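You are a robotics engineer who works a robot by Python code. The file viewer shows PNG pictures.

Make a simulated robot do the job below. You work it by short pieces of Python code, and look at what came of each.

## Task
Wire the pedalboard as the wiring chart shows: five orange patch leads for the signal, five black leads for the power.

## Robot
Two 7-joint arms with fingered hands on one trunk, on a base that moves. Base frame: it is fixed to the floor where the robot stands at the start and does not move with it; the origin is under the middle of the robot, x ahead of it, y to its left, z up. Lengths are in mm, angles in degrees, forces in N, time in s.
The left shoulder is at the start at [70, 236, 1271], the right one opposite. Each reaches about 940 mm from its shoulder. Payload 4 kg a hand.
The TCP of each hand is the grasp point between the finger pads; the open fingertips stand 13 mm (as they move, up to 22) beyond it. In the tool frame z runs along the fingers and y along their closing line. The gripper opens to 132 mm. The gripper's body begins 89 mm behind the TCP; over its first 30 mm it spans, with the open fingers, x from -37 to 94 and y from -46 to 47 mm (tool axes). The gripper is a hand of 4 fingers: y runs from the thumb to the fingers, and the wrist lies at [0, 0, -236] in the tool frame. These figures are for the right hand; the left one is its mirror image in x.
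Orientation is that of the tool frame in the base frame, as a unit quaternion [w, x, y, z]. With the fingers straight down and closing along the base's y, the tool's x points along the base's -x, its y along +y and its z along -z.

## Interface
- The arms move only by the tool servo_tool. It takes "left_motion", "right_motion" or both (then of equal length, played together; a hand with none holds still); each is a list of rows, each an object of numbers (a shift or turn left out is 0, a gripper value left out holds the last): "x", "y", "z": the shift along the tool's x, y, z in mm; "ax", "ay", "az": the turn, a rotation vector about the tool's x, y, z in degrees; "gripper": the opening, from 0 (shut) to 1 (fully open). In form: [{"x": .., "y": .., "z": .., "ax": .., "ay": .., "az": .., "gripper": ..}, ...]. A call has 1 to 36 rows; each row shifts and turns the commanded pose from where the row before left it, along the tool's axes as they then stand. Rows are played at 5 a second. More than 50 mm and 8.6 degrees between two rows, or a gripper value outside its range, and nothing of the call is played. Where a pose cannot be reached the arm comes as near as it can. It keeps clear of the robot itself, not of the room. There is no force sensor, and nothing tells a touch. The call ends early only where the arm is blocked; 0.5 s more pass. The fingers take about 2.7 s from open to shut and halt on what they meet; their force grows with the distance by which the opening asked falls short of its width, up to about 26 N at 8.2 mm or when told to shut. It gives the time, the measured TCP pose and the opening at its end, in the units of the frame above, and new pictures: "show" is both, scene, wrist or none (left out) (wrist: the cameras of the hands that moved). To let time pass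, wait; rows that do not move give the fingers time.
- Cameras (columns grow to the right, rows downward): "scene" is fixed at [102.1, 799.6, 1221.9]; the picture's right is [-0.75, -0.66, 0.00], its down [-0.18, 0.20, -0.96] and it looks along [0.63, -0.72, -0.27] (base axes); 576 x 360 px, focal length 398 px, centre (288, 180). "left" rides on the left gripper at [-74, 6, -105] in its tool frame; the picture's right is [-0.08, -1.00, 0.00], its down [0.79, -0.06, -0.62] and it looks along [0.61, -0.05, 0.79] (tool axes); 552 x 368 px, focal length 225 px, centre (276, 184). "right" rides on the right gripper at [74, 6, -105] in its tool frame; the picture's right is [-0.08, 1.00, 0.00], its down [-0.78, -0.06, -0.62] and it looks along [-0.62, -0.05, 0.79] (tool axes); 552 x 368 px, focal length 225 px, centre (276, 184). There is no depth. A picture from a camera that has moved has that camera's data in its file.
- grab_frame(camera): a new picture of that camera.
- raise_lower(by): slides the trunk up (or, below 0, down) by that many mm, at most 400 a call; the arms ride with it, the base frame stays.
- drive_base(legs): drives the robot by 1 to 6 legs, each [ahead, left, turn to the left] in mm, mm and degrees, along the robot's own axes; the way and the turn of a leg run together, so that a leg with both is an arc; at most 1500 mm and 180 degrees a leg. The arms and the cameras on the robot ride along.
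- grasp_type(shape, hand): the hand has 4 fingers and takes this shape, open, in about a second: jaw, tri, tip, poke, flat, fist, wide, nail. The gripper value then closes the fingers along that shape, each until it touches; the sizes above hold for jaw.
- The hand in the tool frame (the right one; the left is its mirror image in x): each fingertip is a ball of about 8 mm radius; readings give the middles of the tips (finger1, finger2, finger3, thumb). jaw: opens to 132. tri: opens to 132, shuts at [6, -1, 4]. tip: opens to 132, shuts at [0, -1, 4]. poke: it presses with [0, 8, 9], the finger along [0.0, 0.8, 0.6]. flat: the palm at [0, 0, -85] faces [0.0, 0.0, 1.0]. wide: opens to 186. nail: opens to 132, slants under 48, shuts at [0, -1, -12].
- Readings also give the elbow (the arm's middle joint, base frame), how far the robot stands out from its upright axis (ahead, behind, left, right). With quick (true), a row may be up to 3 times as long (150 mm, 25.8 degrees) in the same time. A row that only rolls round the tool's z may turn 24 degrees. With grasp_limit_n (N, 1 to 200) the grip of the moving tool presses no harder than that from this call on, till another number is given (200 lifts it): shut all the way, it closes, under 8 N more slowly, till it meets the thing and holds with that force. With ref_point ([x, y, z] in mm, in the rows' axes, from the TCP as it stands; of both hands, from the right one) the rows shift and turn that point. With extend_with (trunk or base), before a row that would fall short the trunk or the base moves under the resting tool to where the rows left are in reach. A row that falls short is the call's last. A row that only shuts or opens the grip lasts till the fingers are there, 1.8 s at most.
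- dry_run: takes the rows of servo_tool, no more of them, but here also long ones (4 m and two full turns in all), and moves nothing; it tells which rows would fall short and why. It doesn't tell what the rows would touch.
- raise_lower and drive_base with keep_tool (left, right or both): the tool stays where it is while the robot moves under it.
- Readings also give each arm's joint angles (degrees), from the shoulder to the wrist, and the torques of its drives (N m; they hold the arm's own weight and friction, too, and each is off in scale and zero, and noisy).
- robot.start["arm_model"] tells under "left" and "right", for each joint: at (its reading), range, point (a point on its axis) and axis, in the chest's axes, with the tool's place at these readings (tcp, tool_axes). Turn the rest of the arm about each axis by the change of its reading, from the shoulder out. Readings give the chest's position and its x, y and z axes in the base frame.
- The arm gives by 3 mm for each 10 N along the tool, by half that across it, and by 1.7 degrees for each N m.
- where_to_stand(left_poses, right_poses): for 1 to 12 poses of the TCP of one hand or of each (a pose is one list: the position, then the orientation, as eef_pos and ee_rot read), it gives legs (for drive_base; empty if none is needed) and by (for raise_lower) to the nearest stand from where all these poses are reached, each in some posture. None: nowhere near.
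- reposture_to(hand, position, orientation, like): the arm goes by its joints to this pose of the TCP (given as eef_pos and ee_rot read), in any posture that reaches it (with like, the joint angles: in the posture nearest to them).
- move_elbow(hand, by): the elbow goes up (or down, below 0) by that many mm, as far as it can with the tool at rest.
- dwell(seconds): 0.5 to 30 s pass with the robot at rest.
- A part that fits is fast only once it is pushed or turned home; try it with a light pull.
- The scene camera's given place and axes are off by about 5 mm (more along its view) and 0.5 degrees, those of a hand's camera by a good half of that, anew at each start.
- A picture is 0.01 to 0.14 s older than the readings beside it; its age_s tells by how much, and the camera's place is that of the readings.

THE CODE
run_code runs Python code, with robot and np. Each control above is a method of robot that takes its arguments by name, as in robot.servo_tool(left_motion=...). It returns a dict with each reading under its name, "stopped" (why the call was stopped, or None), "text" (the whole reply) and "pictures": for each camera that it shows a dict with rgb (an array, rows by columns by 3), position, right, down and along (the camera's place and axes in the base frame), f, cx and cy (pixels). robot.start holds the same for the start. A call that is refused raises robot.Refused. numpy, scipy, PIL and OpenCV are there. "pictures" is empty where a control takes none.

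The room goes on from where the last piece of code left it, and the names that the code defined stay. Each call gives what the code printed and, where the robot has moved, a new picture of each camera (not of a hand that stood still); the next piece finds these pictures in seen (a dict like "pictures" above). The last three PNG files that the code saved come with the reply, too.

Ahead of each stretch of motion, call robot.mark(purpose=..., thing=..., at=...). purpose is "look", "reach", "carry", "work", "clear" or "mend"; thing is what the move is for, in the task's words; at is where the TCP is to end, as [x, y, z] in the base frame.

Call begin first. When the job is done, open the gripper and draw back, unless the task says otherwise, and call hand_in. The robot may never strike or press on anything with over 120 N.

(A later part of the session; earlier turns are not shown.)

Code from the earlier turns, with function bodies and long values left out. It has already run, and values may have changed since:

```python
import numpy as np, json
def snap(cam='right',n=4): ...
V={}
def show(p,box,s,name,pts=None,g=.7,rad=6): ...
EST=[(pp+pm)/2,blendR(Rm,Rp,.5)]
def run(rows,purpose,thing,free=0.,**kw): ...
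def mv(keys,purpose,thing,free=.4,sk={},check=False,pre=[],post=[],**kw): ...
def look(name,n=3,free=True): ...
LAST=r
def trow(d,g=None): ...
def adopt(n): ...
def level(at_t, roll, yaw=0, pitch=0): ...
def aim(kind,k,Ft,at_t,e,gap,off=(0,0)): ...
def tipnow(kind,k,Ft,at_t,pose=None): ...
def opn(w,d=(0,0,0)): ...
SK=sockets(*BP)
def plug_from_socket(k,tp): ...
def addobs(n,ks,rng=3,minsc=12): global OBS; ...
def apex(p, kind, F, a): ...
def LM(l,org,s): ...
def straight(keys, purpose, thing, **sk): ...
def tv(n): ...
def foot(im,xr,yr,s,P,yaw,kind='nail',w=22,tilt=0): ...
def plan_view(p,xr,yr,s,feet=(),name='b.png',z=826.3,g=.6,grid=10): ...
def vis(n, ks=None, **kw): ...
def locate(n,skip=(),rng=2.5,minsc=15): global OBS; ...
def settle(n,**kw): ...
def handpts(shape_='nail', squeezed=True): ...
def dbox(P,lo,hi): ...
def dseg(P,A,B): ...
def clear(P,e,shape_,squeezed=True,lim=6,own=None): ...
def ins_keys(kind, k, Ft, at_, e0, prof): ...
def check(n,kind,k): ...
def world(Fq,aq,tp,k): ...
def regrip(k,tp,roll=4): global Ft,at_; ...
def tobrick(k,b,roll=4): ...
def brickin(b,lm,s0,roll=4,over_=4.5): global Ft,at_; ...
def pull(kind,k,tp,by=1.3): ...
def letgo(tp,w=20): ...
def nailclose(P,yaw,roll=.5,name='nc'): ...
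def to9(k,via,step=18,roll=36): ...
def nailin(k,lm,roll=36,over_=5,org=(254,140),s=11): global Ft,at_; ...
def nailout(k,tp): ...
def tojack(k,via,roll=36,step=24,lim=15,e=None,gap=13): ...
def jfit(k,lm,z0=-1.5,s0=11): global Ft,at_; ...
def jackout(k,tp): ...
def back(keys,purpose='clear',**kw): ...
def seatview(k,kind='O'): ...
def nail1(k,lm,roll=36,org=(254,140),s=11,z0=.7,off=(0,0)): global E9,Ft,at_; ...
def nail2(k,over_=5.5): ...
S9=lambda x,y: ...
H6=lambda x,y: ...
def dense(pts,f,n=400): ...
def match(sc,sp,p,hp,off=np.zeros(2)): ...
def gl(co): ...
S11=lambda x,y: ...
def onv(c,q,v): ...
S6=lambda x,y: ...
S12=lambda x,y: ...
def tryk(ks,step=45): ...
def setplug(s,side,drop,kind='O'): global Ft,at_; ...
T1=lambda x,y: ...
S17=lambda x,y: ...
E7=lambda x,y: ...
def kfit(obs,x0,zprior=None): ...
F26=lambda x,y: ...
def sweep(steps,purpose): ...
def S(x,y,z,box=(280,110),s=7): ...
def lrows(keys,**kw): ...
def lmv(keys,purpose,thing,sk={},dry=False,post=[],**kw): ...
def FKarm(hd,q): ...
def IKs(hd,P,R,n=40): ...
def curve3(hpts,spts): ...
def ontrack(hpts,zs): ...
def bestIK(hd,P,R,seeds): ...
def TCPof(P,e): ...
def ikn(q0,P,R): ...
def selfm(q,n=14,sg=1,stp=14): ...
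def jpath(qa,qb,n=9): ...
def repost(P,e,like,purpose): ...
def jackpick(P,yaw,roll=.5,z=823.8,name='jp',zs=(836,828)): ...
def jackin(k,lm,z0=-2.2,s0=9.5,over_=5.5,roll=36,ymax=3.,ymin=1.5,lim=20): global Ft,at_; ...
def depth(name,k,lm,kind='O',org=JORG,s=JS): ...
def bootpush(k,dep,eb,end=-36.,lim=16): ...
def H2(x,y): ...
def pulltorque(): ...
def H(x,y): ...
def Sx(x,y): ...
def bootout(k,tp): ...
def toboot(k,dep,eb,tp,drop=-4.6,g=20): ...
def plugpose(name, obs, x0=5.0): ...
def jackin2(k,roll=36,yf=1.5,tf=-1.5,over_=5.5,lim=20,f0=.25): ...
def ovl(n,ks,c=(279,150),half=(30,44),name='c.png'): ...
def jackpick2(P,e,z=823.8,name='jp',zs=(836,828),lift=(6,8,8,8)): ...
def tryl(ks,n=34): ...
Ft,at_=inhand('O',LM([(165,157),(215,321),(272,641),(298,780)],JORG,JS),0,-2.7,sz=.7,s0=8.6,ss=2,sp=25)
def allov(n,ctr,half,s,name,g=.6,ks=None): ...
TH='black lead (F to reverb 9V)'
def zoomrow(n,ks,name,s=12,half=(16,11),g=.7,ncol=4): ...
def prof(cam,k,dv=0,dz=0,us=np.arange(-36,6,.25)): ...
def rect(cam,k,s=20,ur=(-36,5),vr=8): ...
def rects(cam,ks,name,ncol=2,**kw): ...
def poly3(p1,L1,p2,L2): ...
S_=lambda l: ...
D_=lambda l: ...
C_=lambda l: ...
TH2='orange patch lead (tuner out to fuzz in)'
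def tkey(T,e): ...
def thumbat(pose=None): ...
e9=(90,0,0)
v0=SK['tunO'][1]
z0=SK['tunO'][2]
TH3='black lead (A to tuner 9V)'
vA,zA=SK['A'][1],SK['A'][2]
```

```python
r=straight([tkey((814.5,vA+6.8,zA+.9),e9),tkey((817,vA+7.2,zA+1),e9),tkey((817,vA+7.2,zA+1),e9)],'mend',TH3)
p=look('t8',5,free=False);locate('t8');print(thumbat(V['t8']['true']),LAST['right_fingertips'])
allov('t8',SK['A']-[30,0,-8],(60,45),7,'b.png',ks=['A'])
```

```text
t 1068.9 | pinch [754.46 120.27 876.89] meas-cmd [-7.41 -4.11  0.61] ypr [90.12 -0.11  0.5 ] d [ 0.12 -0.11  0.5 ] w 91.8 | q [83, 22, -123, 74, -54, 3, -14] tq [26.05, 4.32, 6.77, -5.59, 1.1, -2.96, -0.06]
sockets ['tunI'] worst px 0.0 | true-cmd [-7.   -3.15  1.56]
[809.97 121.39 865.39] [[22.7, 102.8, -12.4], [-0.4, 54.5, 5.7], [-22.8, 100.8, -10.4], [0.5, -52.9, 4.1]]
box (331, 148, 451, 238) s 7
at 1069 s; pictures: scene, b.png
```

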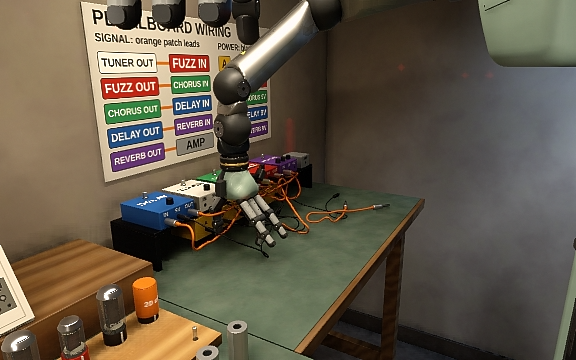

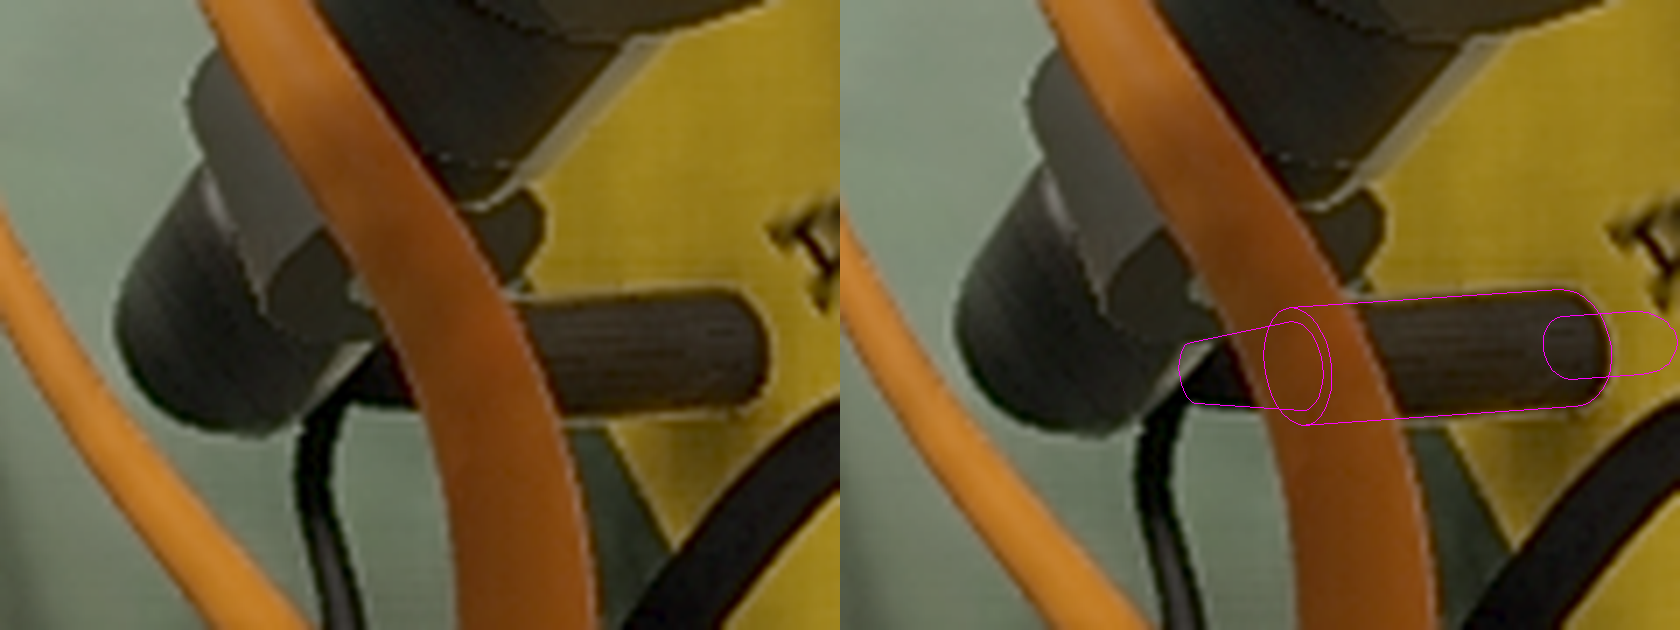

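```python
r=straight([tkey((811,vA+5.8,zA+.8),e9),tkey((805,vA+5.2,zA+1),e9),tkey((801,vA+6.5,zA+5),e9),tkey((801.5,vA+7.5,zA+25),e9),tkey((802,vA+7.5,zA+55),e9),tkey((802,vA+7.5,zA+85),e9),tkey((802,vA+5,zA+100),e9)],'clear',TH3,free=.3)
p=look('t9',6,free=False);locate('t9');print(thumbat(V['t9']['true']),LAST['right_fingertips'])
allov('t9',SK['tun9']-[20,0,25],(62,75),5.5,'b.png')
```

```text
t 1070.8 | pinch [746.98 119.33 977.5 ] meas-cmd [ 0.19 -2.81  2.21] ypr [90.12  0.16 -0.02] d [ 0.12  0.16 -0.02] w 93.8 | q [94, 28, -119, 89, -62, 4, -8] tq [20.07, -0.2, 7.49, -0.97, -0.17, 0.2, 0.05]
sockets ['tunI'] worst px 0.05 | true-cmd [ 0.76 -1.41  1.71]
[802.81 120.08 965.68] [[22.7, 102.8, -12.4], [-0.4, 54.5, 5.7], [-22.8, 100.8, -10.4], [0.2, -56.4, 3.3]]
box (327, 211, 451, 361) s 5.5
at 1071 s; pictures: scene, right, b.png
```

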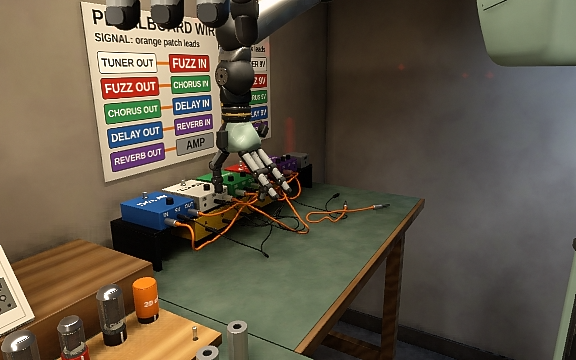

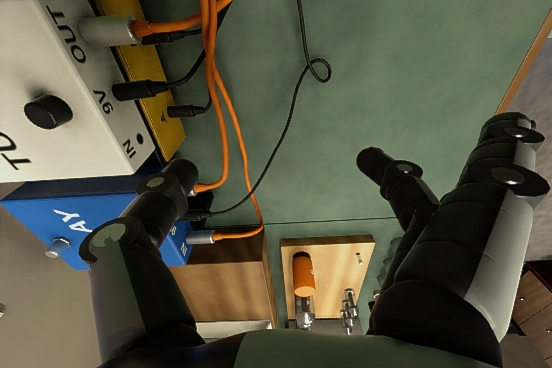

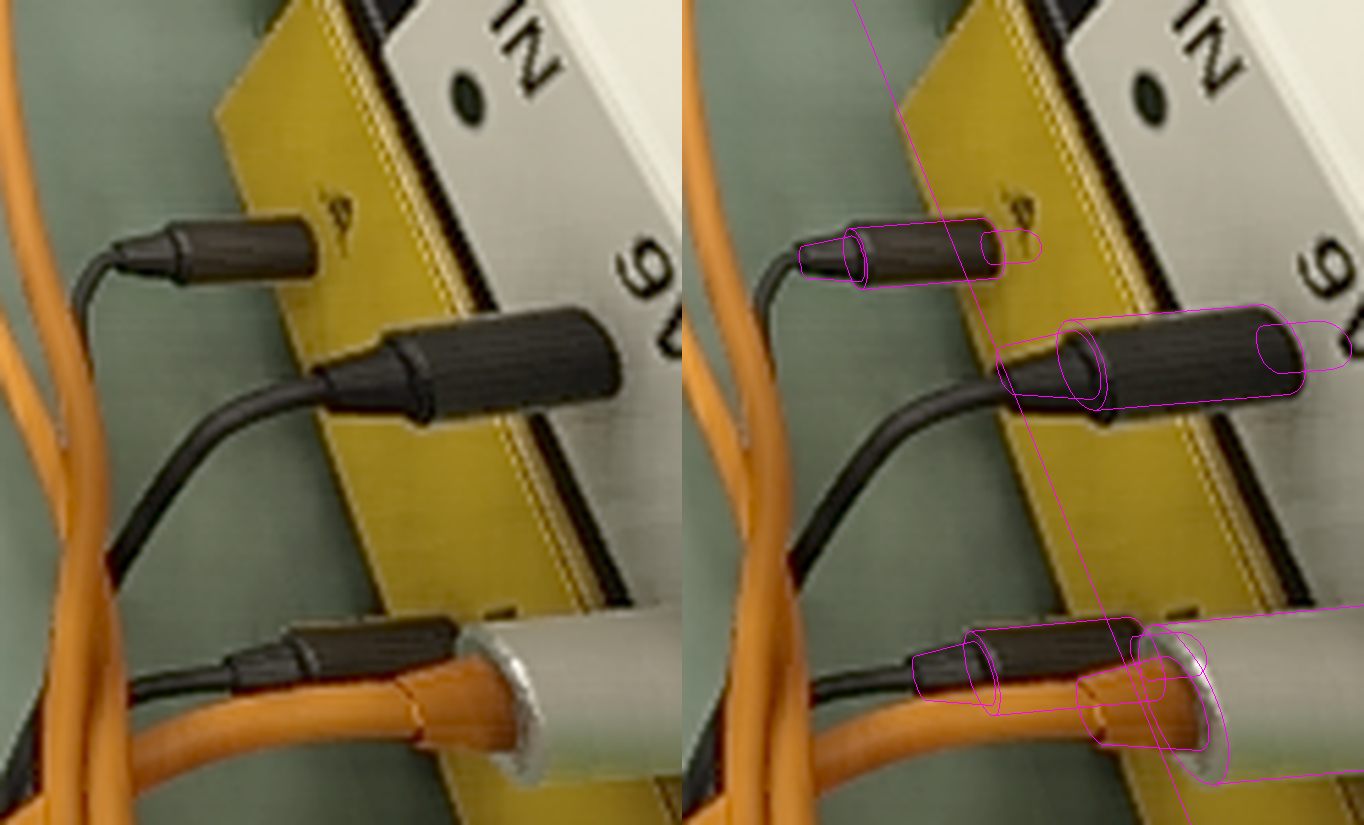

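```python
ks=[((745,60,1000),(70,0,0)),((738,-150,1005),(-10,0,0)),((726,-330,965),(-72,0,.5)),((727,-362,890),(-86,0,.5))]
r=mv(ks,'reach',TH,check=True,step=44,g=19.5/132,gspan=(0.05,.8))
if r is not None:
    look('k0',4)
    plan_view(tv('k0'),(650,880),(-480,-270),4.2,[((731,-361),-88,'nail',19.5)],name='b.png',z=826)
```

```text
t 1076.9 | pinch [ 726.07 -362.66  890.99] meas-cmd [-0.89 -0.66  1.02] ypr [-86.05   0.18   0.71] d [-0.05  0.18  0.21] w 18.4 | q [79, 81, -120, 82, -48, 3, 109] tq [9.11, 5.01, 6.78, -1.0, 0.01, 0.06, 0.09]
at 1077 s; pictures: scene, right, b.png
```

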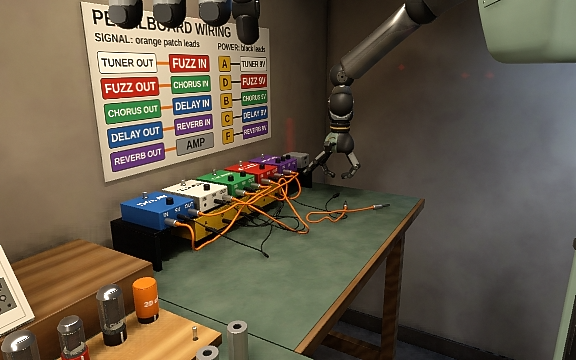

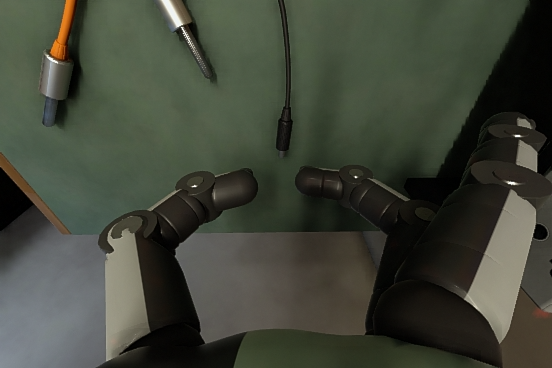

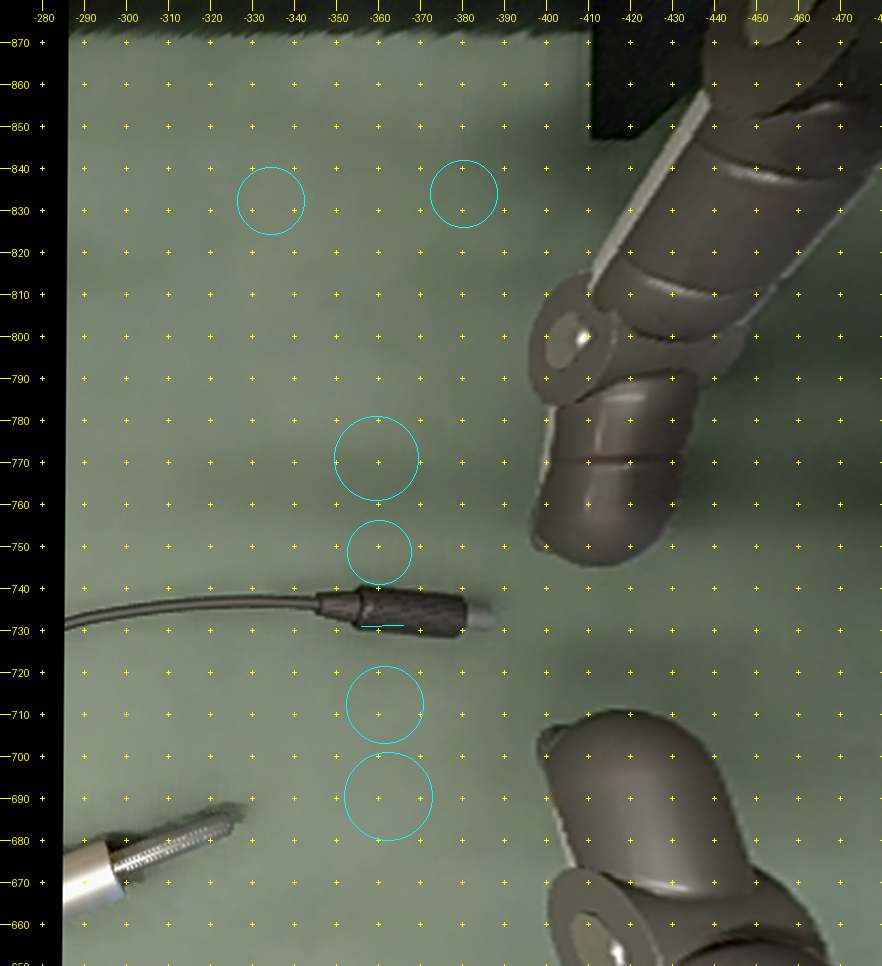

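```python
r=mv([((730,-362.5,866),(-91,0,.5)),((734.7,-362.5,843),(-94.5,0,.5))],'reach',TH,check=True,step=22,g=20/132)
look('k1',4)
plan_view(tv('k1'),(695,775),(-410,-320),9,[((734.7,-362.5),-94.5,'nail',20)],name='b.png',z=826.3)
```

```text
t 1078.4 | pinch [ 732.25 -361.77  842.59] meas-cmd [-2.45  0.71 -0.41] ypr [-94.84   0.11   0.56] d [-0.34  0.11  0.06] w 18.4 | q [72, 74, -123, 74, -40, 7, 121] tq [10.31, 6.47, 5.33, -1.11, -0.01, -0.03, 0.03]
at 1078 s; pictures: scene, right, b.png
```

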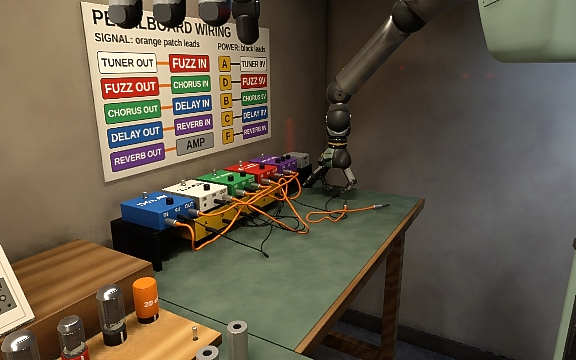

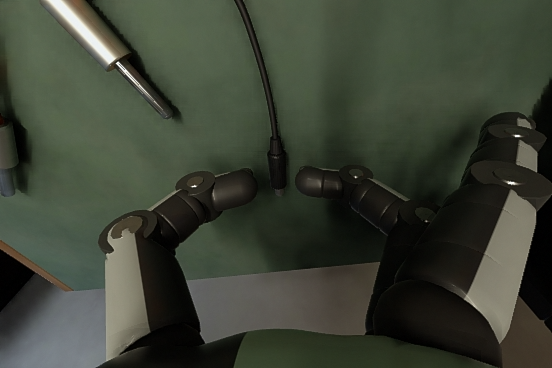

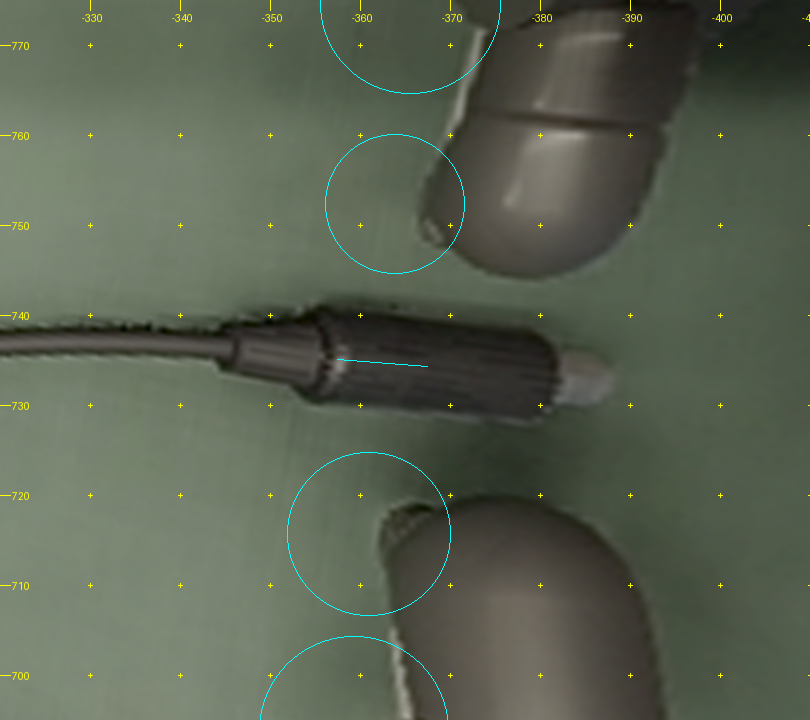

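```python
r=straight([((735,-362,832),(-94.5,0,.5))],'reach',TH)
ok=nailclose((735,-362),-94.5,.5);print(ok)
p=look('k2',3);show(p,(254,140,304,225),11,'a.png',g=.4)
for rl in (30,36,42):
    print(rl,end=' ');clear(SK['rev9']+[-16.5,0,1],(1,0,rl),'nail',own='rev9',lim=7)
```

```text
t 1079.1 | pinch [ 734.32 -360.74  833.69] meas-cmd [-0.71  1.24  1.69] ypr [-94.19   0.18   0.31] d [ 0.31  0.18 -0.19] w 18.4 | q [70, 72, -123, 72, -38, 8, 121] tq [11.09, 7.96, 5.09, -1.34, 0.04, -0.06, 0.01]
t 1079.8 | pinch [ 734.17 -362.04  824.39] meas-cmd [-0.86 -0.05 -0.41] ypr [-94.19   0.18   0.31] d [ 0.31  0.18 -0.19] w 18.5 | q [69, 71, -123, 70, -37, 9, 121] tq [10.46, 8.37, 4.35, -1.56, 0.09, -0.03, 0.05]
t 1080.9 | pinch [ 734.41 -361.88  824.09] meas-cmd [-0.62  0.11 -0.71] ypr [-94.19   0.18   0.31] d [ 0.31  0.18 -0.19] w 7.4 | q [69, 71, -123, 70, -37, 9, 121] tq [10.66, 8.33, 4.68, -1.14, -0.18, 0.11, 0.1]
t 1082.2 | pinch [ 734.85 -363.71  855.49] meas-cmd [-0.16 -1.72  0.69] ypr [-94.19   0.1    0.4 ] d [ 0.31  0.1  -0.1 ] w 5.2 | q [73, 75, -121, 75, -42, 7, 119] tq [10.0, 6.09, 5.34, -1.66, -0.09, 0.13, 0.02]
[[23.6, 83.8, 0.4], [0.0, 9.9, -11.1], [-23.6, 86.6, -1.2], [0.7, -14.5, -13.7]]
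True
30 clear: {'wingF/fuz': -2.2, 'thumb/rev': 4.8, 'thumb/ampbox': 6.0}
36 clear: {'thumb/ampbox': 4.6, 'thumb/rev': 4.7, 'wingF/fuz': 5.4}
42 clear: {'thumb/ampbox': 3.4, 'thumb/rev': 4.6, 'thumb/shelf': 6.1}
at 1082 s; pictures: scene, right, a.png
```

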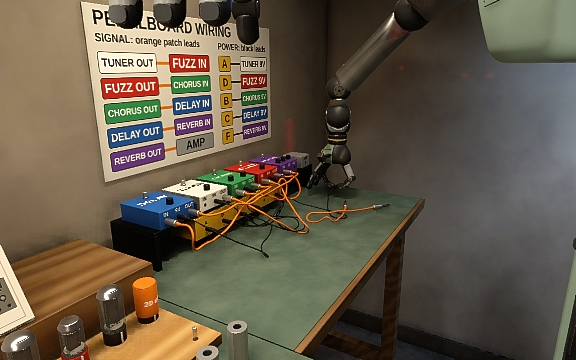

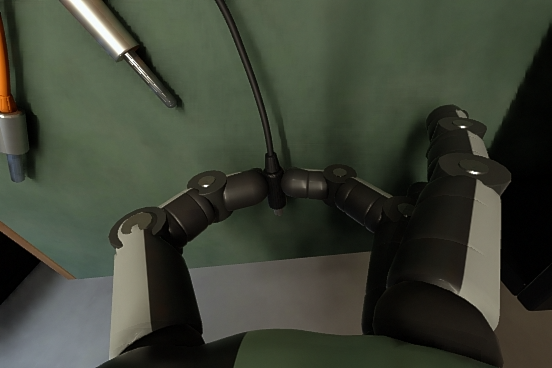

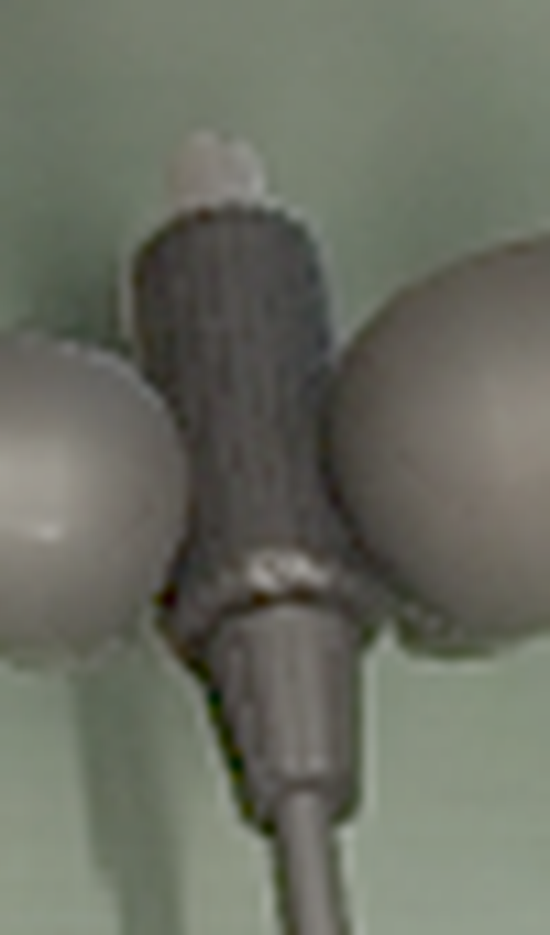

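```python
via=[((735,-355,886),(-66,0,7)),((745,-320,926),(-26,0,26)),((778,-274,926),(-3,-1,37))]
tryk(via+[(SK['rev9']+[-41,0,0],(0,-3,37)),(SK['rev9']+[-8,0,0],(0,-3,37))],step=40)
```

```text
17 every row is in reach
at 1082 s; pictures: scene
```

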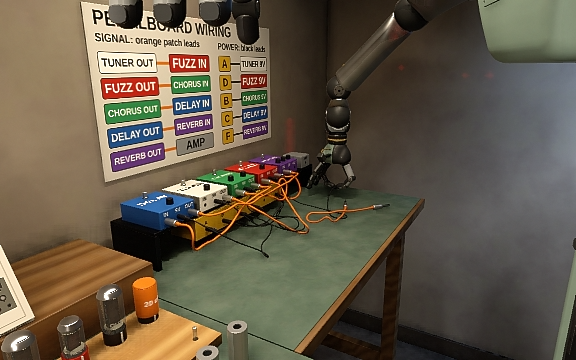

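```python
to9('rev9',via,step=24,roll=37)
ps=snap('scene',3);show(ps,(250,140,430,260),6,'b.png')
```

```text
t 1087.9 | pinch [ 806.75 -266.26  923.3 ] meas-cmd [-0.39 -1.17  1.96] ypr [ 0.04 -2.83 37.2 ] d [0.04 0.17 0.2 ] w 3.8 | q [73, 66, -123, 52, -31, 57, 26] tq [13.1, 6.74, 5.54, -2.59, 0.45, 0.6, 0.11]
[[23.8, 78.5, 3.1], [0.0, 9.2, -11.4], [-23.0, 77.4, 3.8], [0.1, -13.5, -13.0]]
sockets ['E', 'rev9', 'revO', 'amp'] worst px 0.07 | true-cmd [ 0.02 -0.08  0.25]
at 1088 s; pictures: scene, right, a.png, b.png
```

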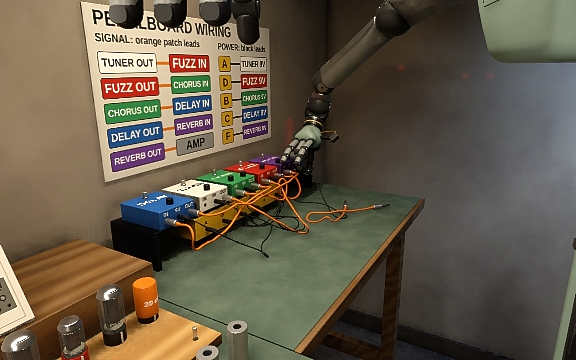

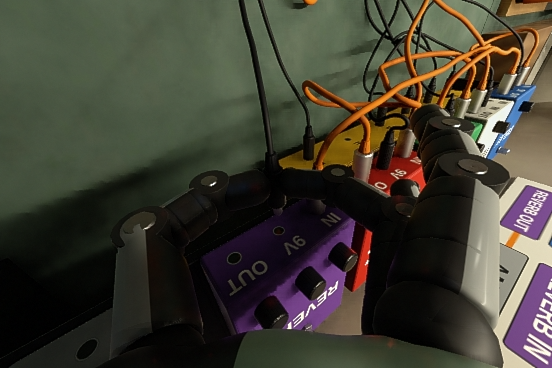

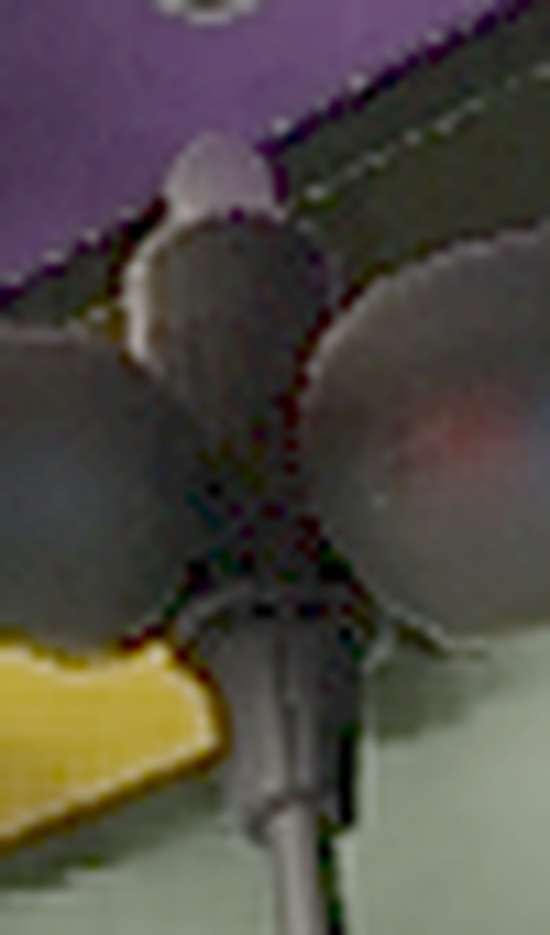

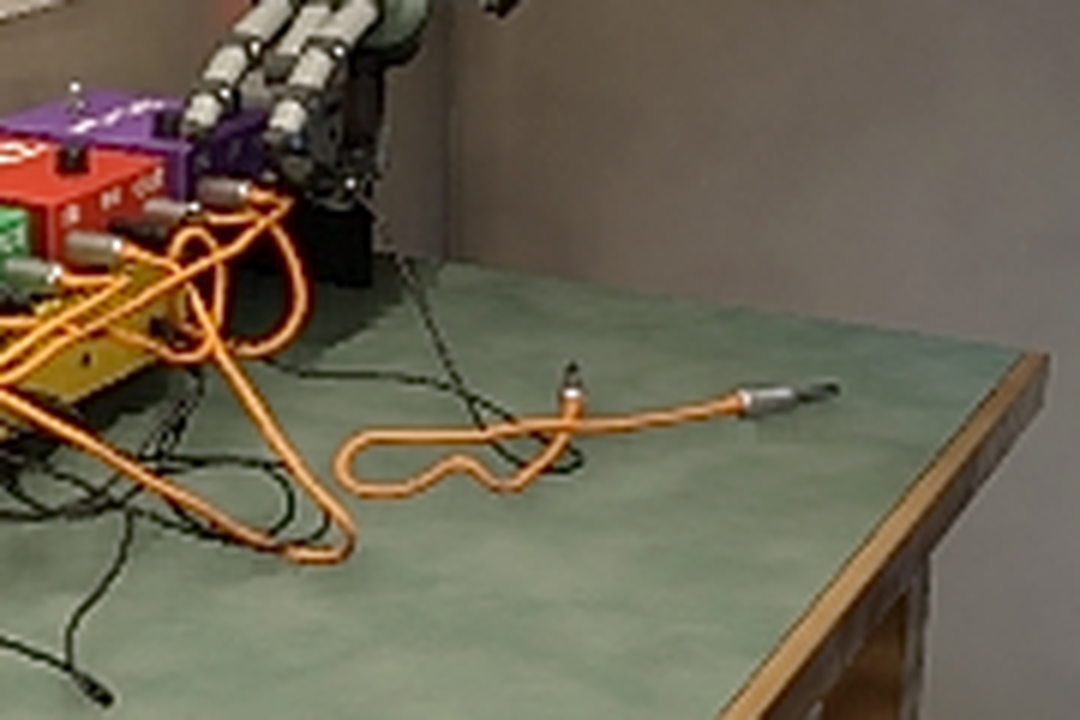

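```python
tp=nail1('rev9',[(215,131),(228,212),(280,612),(293,798)],roll=37,z0=1.2)
```

```text
s,side,drop,pitch,yaw [6.66 0.04 1.13 4.55 1.39] sd [0.45 0.11 0.67 0.75 0.35] res [ 0.1  0.1 -0.  -0.1 -0.4  0.2  0.3 -0.1]
(np.float64(-1.7404833612389892), np.float64(-5.597067408830629), 37)
t 1089.2 | pinch [ 825.95 -266.06  921.3 ] meas-cmd [ 1.05 -0.27 -0.93] ypr [-1.6  -5.58 36.98] d [ 0.14  0.01 -0.02] w 3.7 | q [71, 60, -125, 41, -31, 65, 28] tq [14.98, 6.27, 3.97, -4.11, 0.69, 0.34, 0.13]
sockets ['E', 'amp'] worst px 0.04 | true-cmd [-0.17 -0.23 -1.17]
tip-socket [ 2.64 -0.17 -1.16]
at 1089 s; pictures: scene, right, a.png
```

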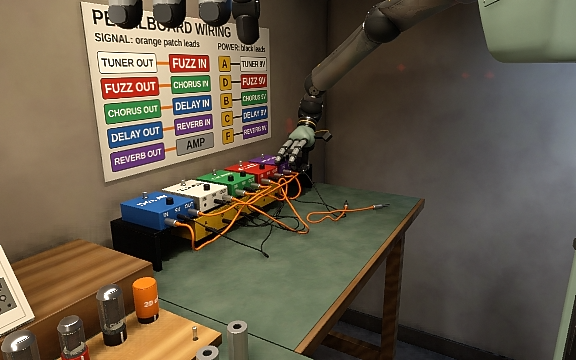

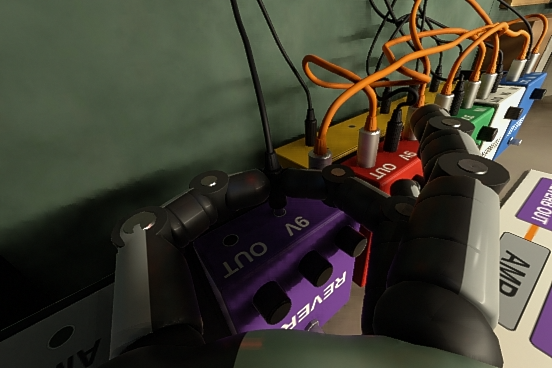

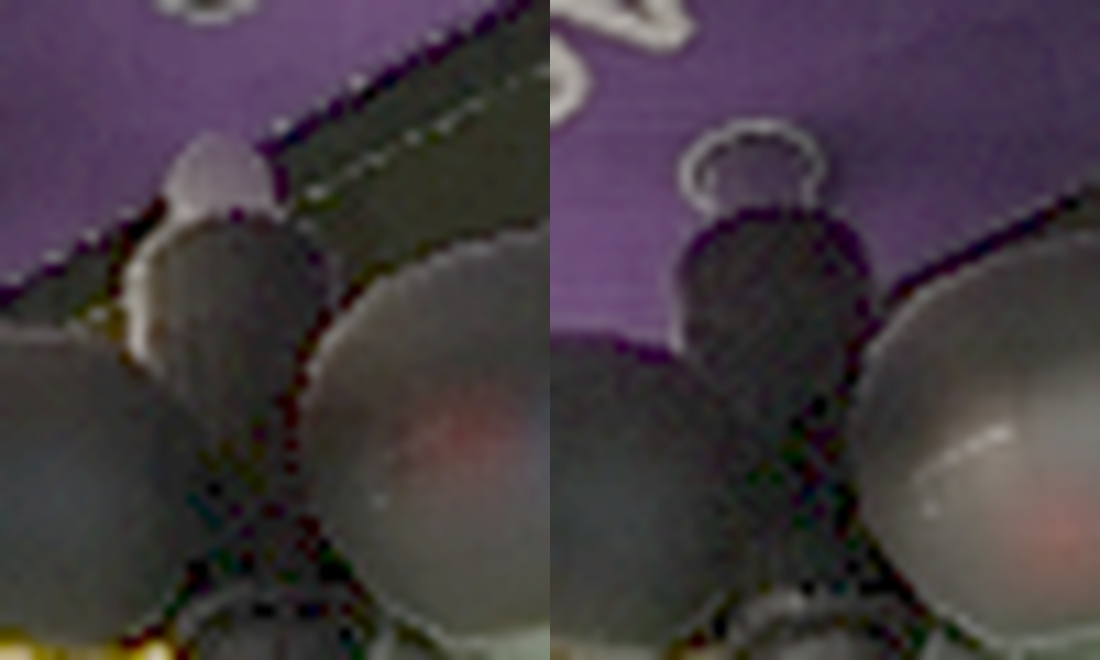

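```python
clear(aim('K','rev9',Ft,at_,E9,-9),E9,'nail',own='rev9',lim=6)
tp=nail2('rev9',over_=6.5)
```

```text
clear: {'thumb/ampbox': 1.8, 'wingF/fuz': 4.7, 'thumb/rev': 5.4}
t 1090.6 | pinch [ 832.91 -265.89  920.3 ] meas-cmd [-4.69 -0.09 -1.93] ypr [-1.92 -5.81 36.98] d [-0.18 -0.21 -0.02] w 3.1 | q [71, 58, -127, 37, -27, 68, 31] tq [18.28, 5.23, 6.35, -7.21, 2.25, -1.65, 0.16]
sockets ['E', 'amp'] worst px 0.09 | true-cmd [-5.18 -0.31 -1.45]
tip-socket [10.35 -0.28 -1.53]
at 1091 s; pictures: scene, right, a.png
```

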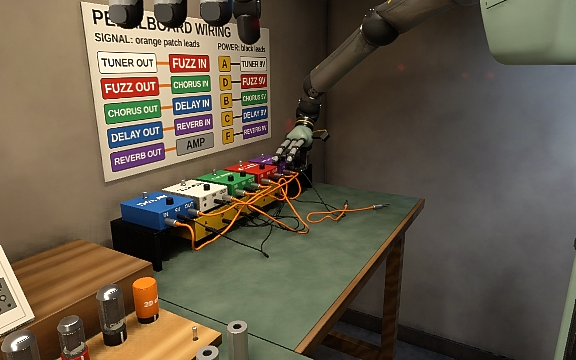

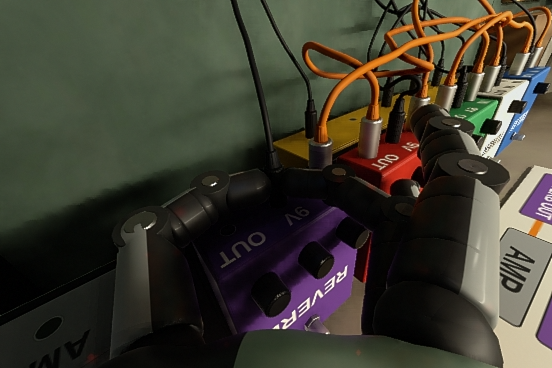

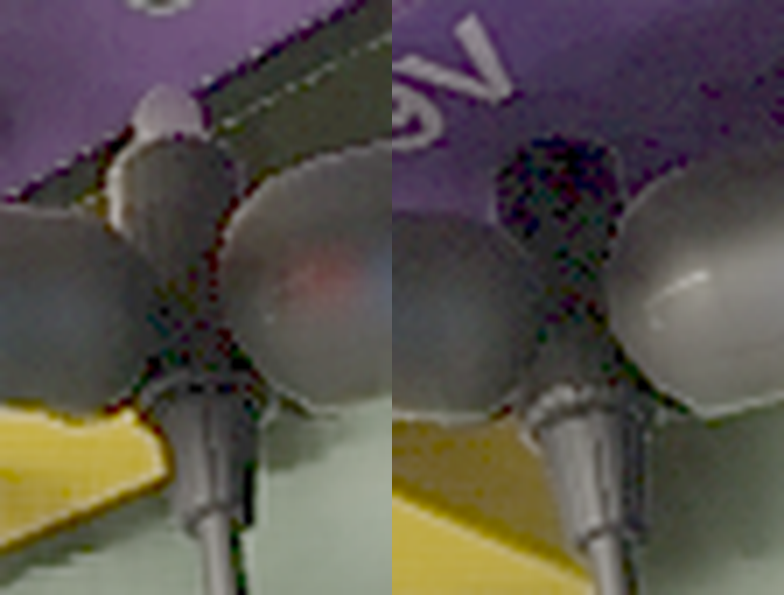

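```python
ok=nailout('rev9',tp);print(ok)
if ok:
    p=look('rev9_free',8,free=False);locate('rev9_free',skip=('rev9',))
    allov('rev9_free',np.array([279,178]),(26,40),9,'c.png',g=.4,ks=['rev9'])
```

```text
t 1091.5 | pinch [ 832.14 -266.65  920.1 ] meas-cmd [ 1.03 -0.65 -1.12] ypr [-1.56 -5.45 36.98] d [ 0.18  0.15 -0.02] w 3.0 | q [72, 59, -127, 39, -27, 66, 31] tq [14.61, 5.81, 3.84, -3.95, 0.76, -1.04, 0.06]
sockets ['E', 'amp'] worst px 0.08 | true-cmd [ 1.03  0.19 -0.97]
tip-socket [10.07  0.03 -1.95]
t 1092.6 | pinch [ 833.68 -264.5   917.01] meas-cmd [ 1.63  1.33 -3.35] ypr [-1.74 -5.64 36.87] d [ 0.   -0.04 -0.13] w 15.0 | q [71, 58, -127, 38, -27, 66, 31] tq [14.75, 8.96, 3.64, -4.68, 0.38, 0.21, -0.03]
True
sockets ['amp'] worst px 0.02 | true-cmd [ 1.58  0.92 -2.07]
box (253, 138, 305, 218) s 9
at 1093 s; pictures: scene, right, a.png, c.png
```

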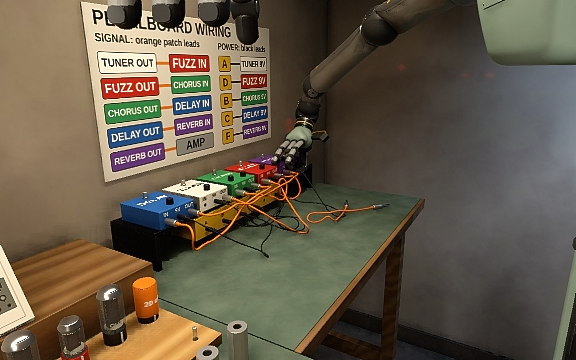

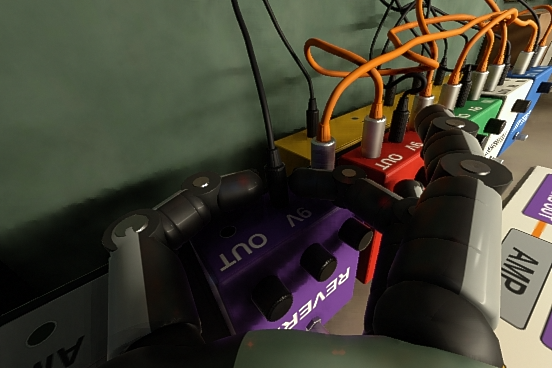

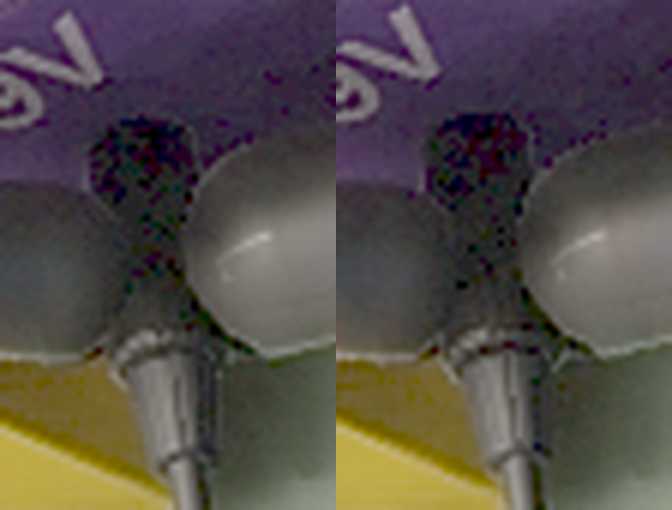

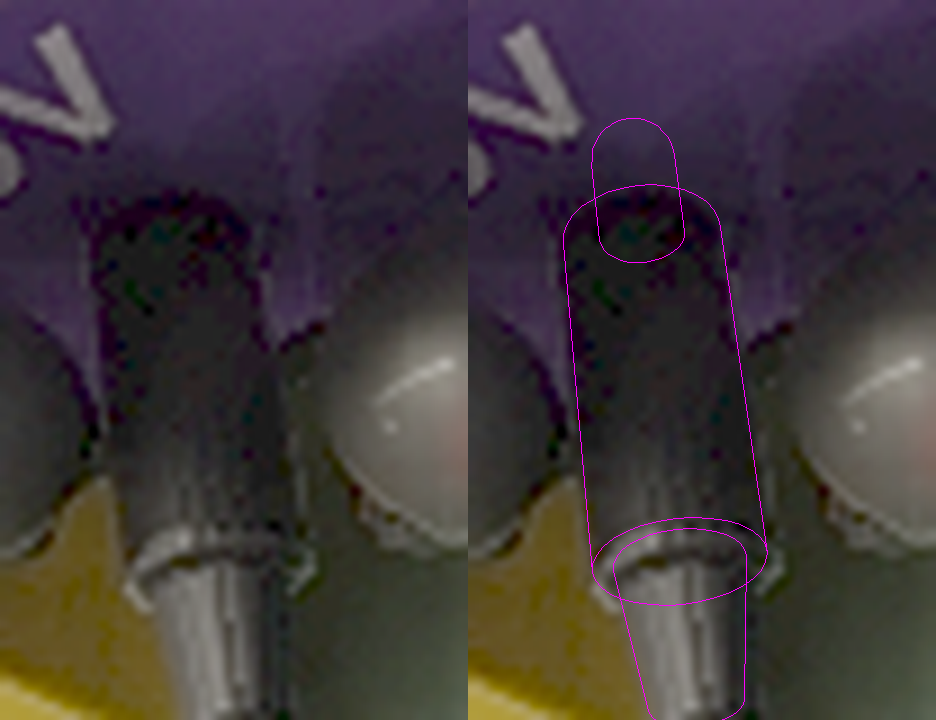

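```python
allov('rev9_free',np.array([255,190]),(48,50),7,'c.png',g=.4,ks=['rev9','revI','F'])
allov('rev9_pull',np.array([255,190]),(48,50),7,'b.png',g=.4,ks=['rev9','revI','F'])
print(LAST['right_fingertips'])
```

```text
box (207, 140, 303, 240) s 7
box (207, 140, 303, 240) s 7
[[22.5, 82.1, 2.0], [0.1, 15.5, -11.3], [-23.1, 82.2, 2.3], [0.2, -18.2, -13.1]]
at 1093 s; pictures: c.png, b.png
```

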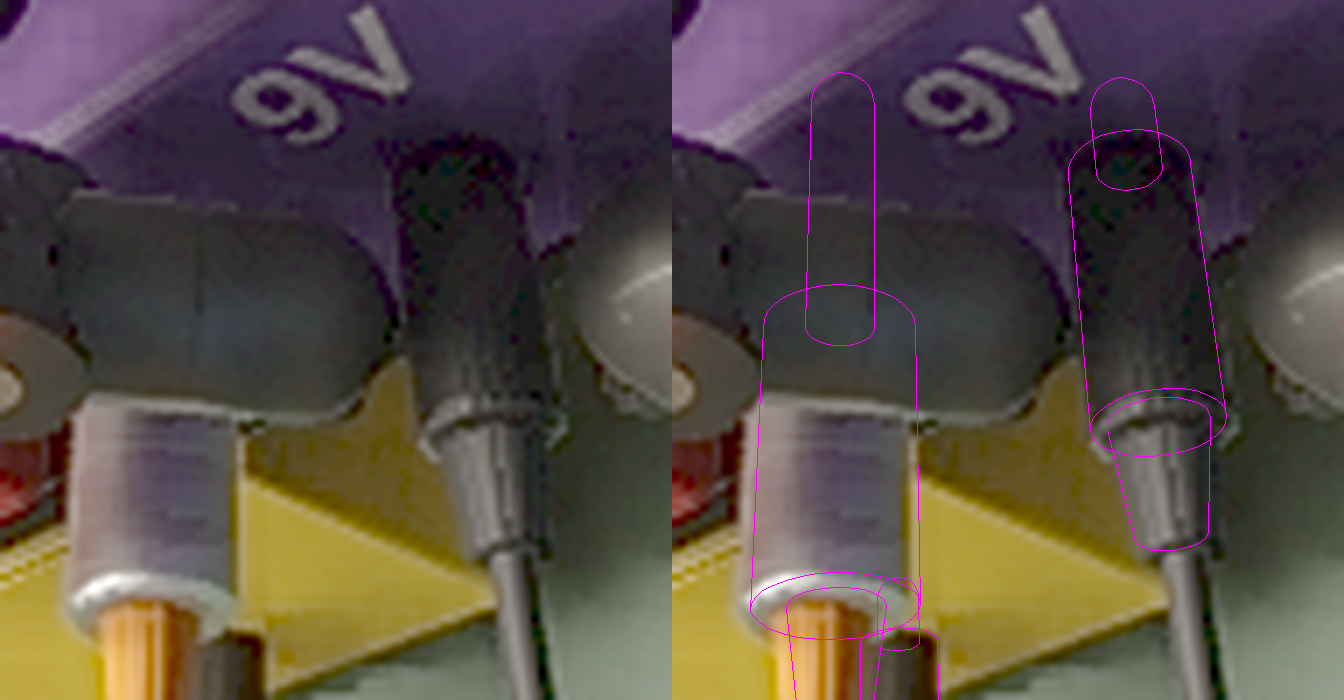

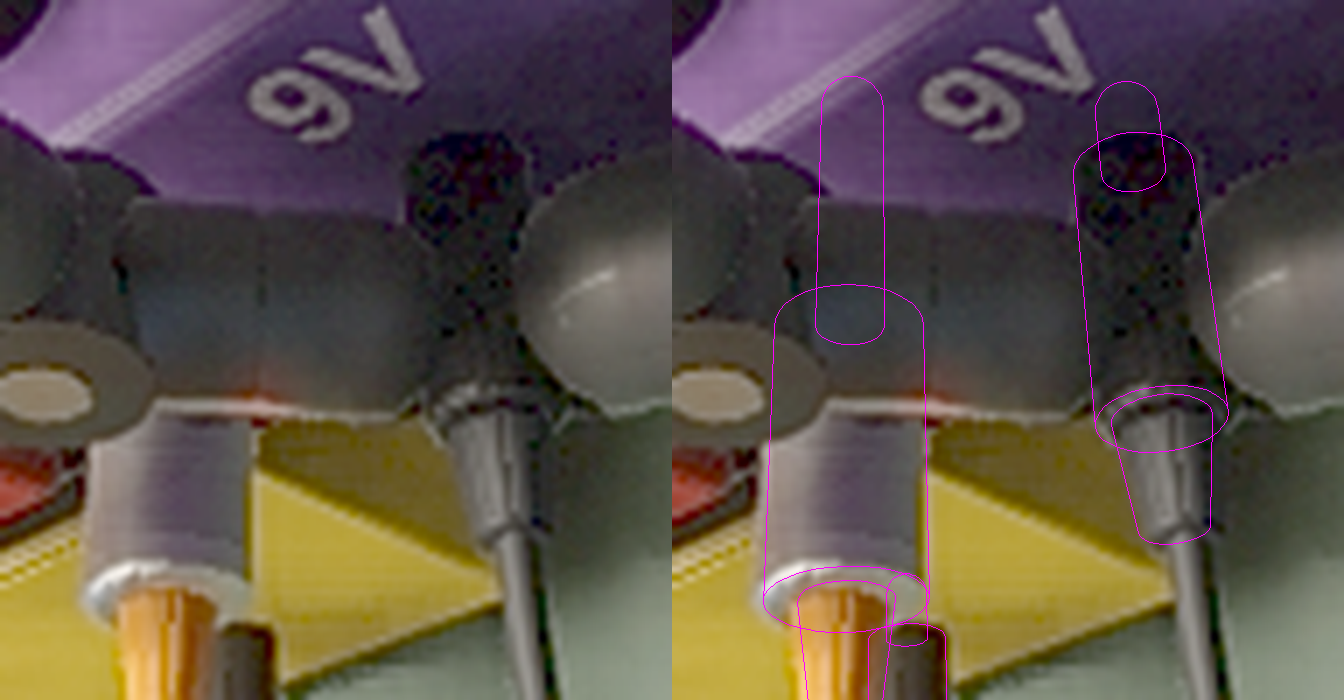

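```python
settle('rev9_pull') if 0 else None
up=-EST[1][:,2]
r=run([trow(up*8+[-3.5,0,0],20),trow(up*14+[-4,0,0]),trow(up*18+[-4,0,0])],'clear',TH,free=0)
TH='orange patch lead (reverb out to amp)'
ks=[((790,-300,985),(-8,-2,22)),((700,-285,985),(-60,0,4)),((645,-270,965),(-100,0,.5))]
r=mv(ks,'reach',TH,check=True,step=42,g=24/132)
if r is not None:
    look('z0',4)
    plan_view(tv('z0'),(520,860),(-430,-130),3,name='b.png',z=826)
    ps=snap('scene',4);show(ps,(270,160,410,240),8,'a.png')
```

```text
t 1093.7 | pinch [ 823.25 -291.92  950.8 ] meas-cmd [-0.45 -2.02 -1.34] ypr [-1.69 -5.49 36.97] d [ 0.05  0.1  -0.03] w 20.4 | q [78, 63, -132, 43, -32, 67, 27] tq [13.63, 4.13, 3.8, -3.65, 0.23, 0.81, 0.0]
t 1097.6 | pinch [ 644.93 -268.51  964.49] meas-cmd [-0.04  1.49 -0.53] ypr [-100.19    0.      0.65] d [-0.19  0.    0.15] w 22.2 | q [89, 93, -117, 114, -64, -12, 139] tq [7.17, 1.1, 7.81, 1.2, -0.09, 0.12, 0.07]
at 1098 s; pictures: scene, right, b.png, a.png
```

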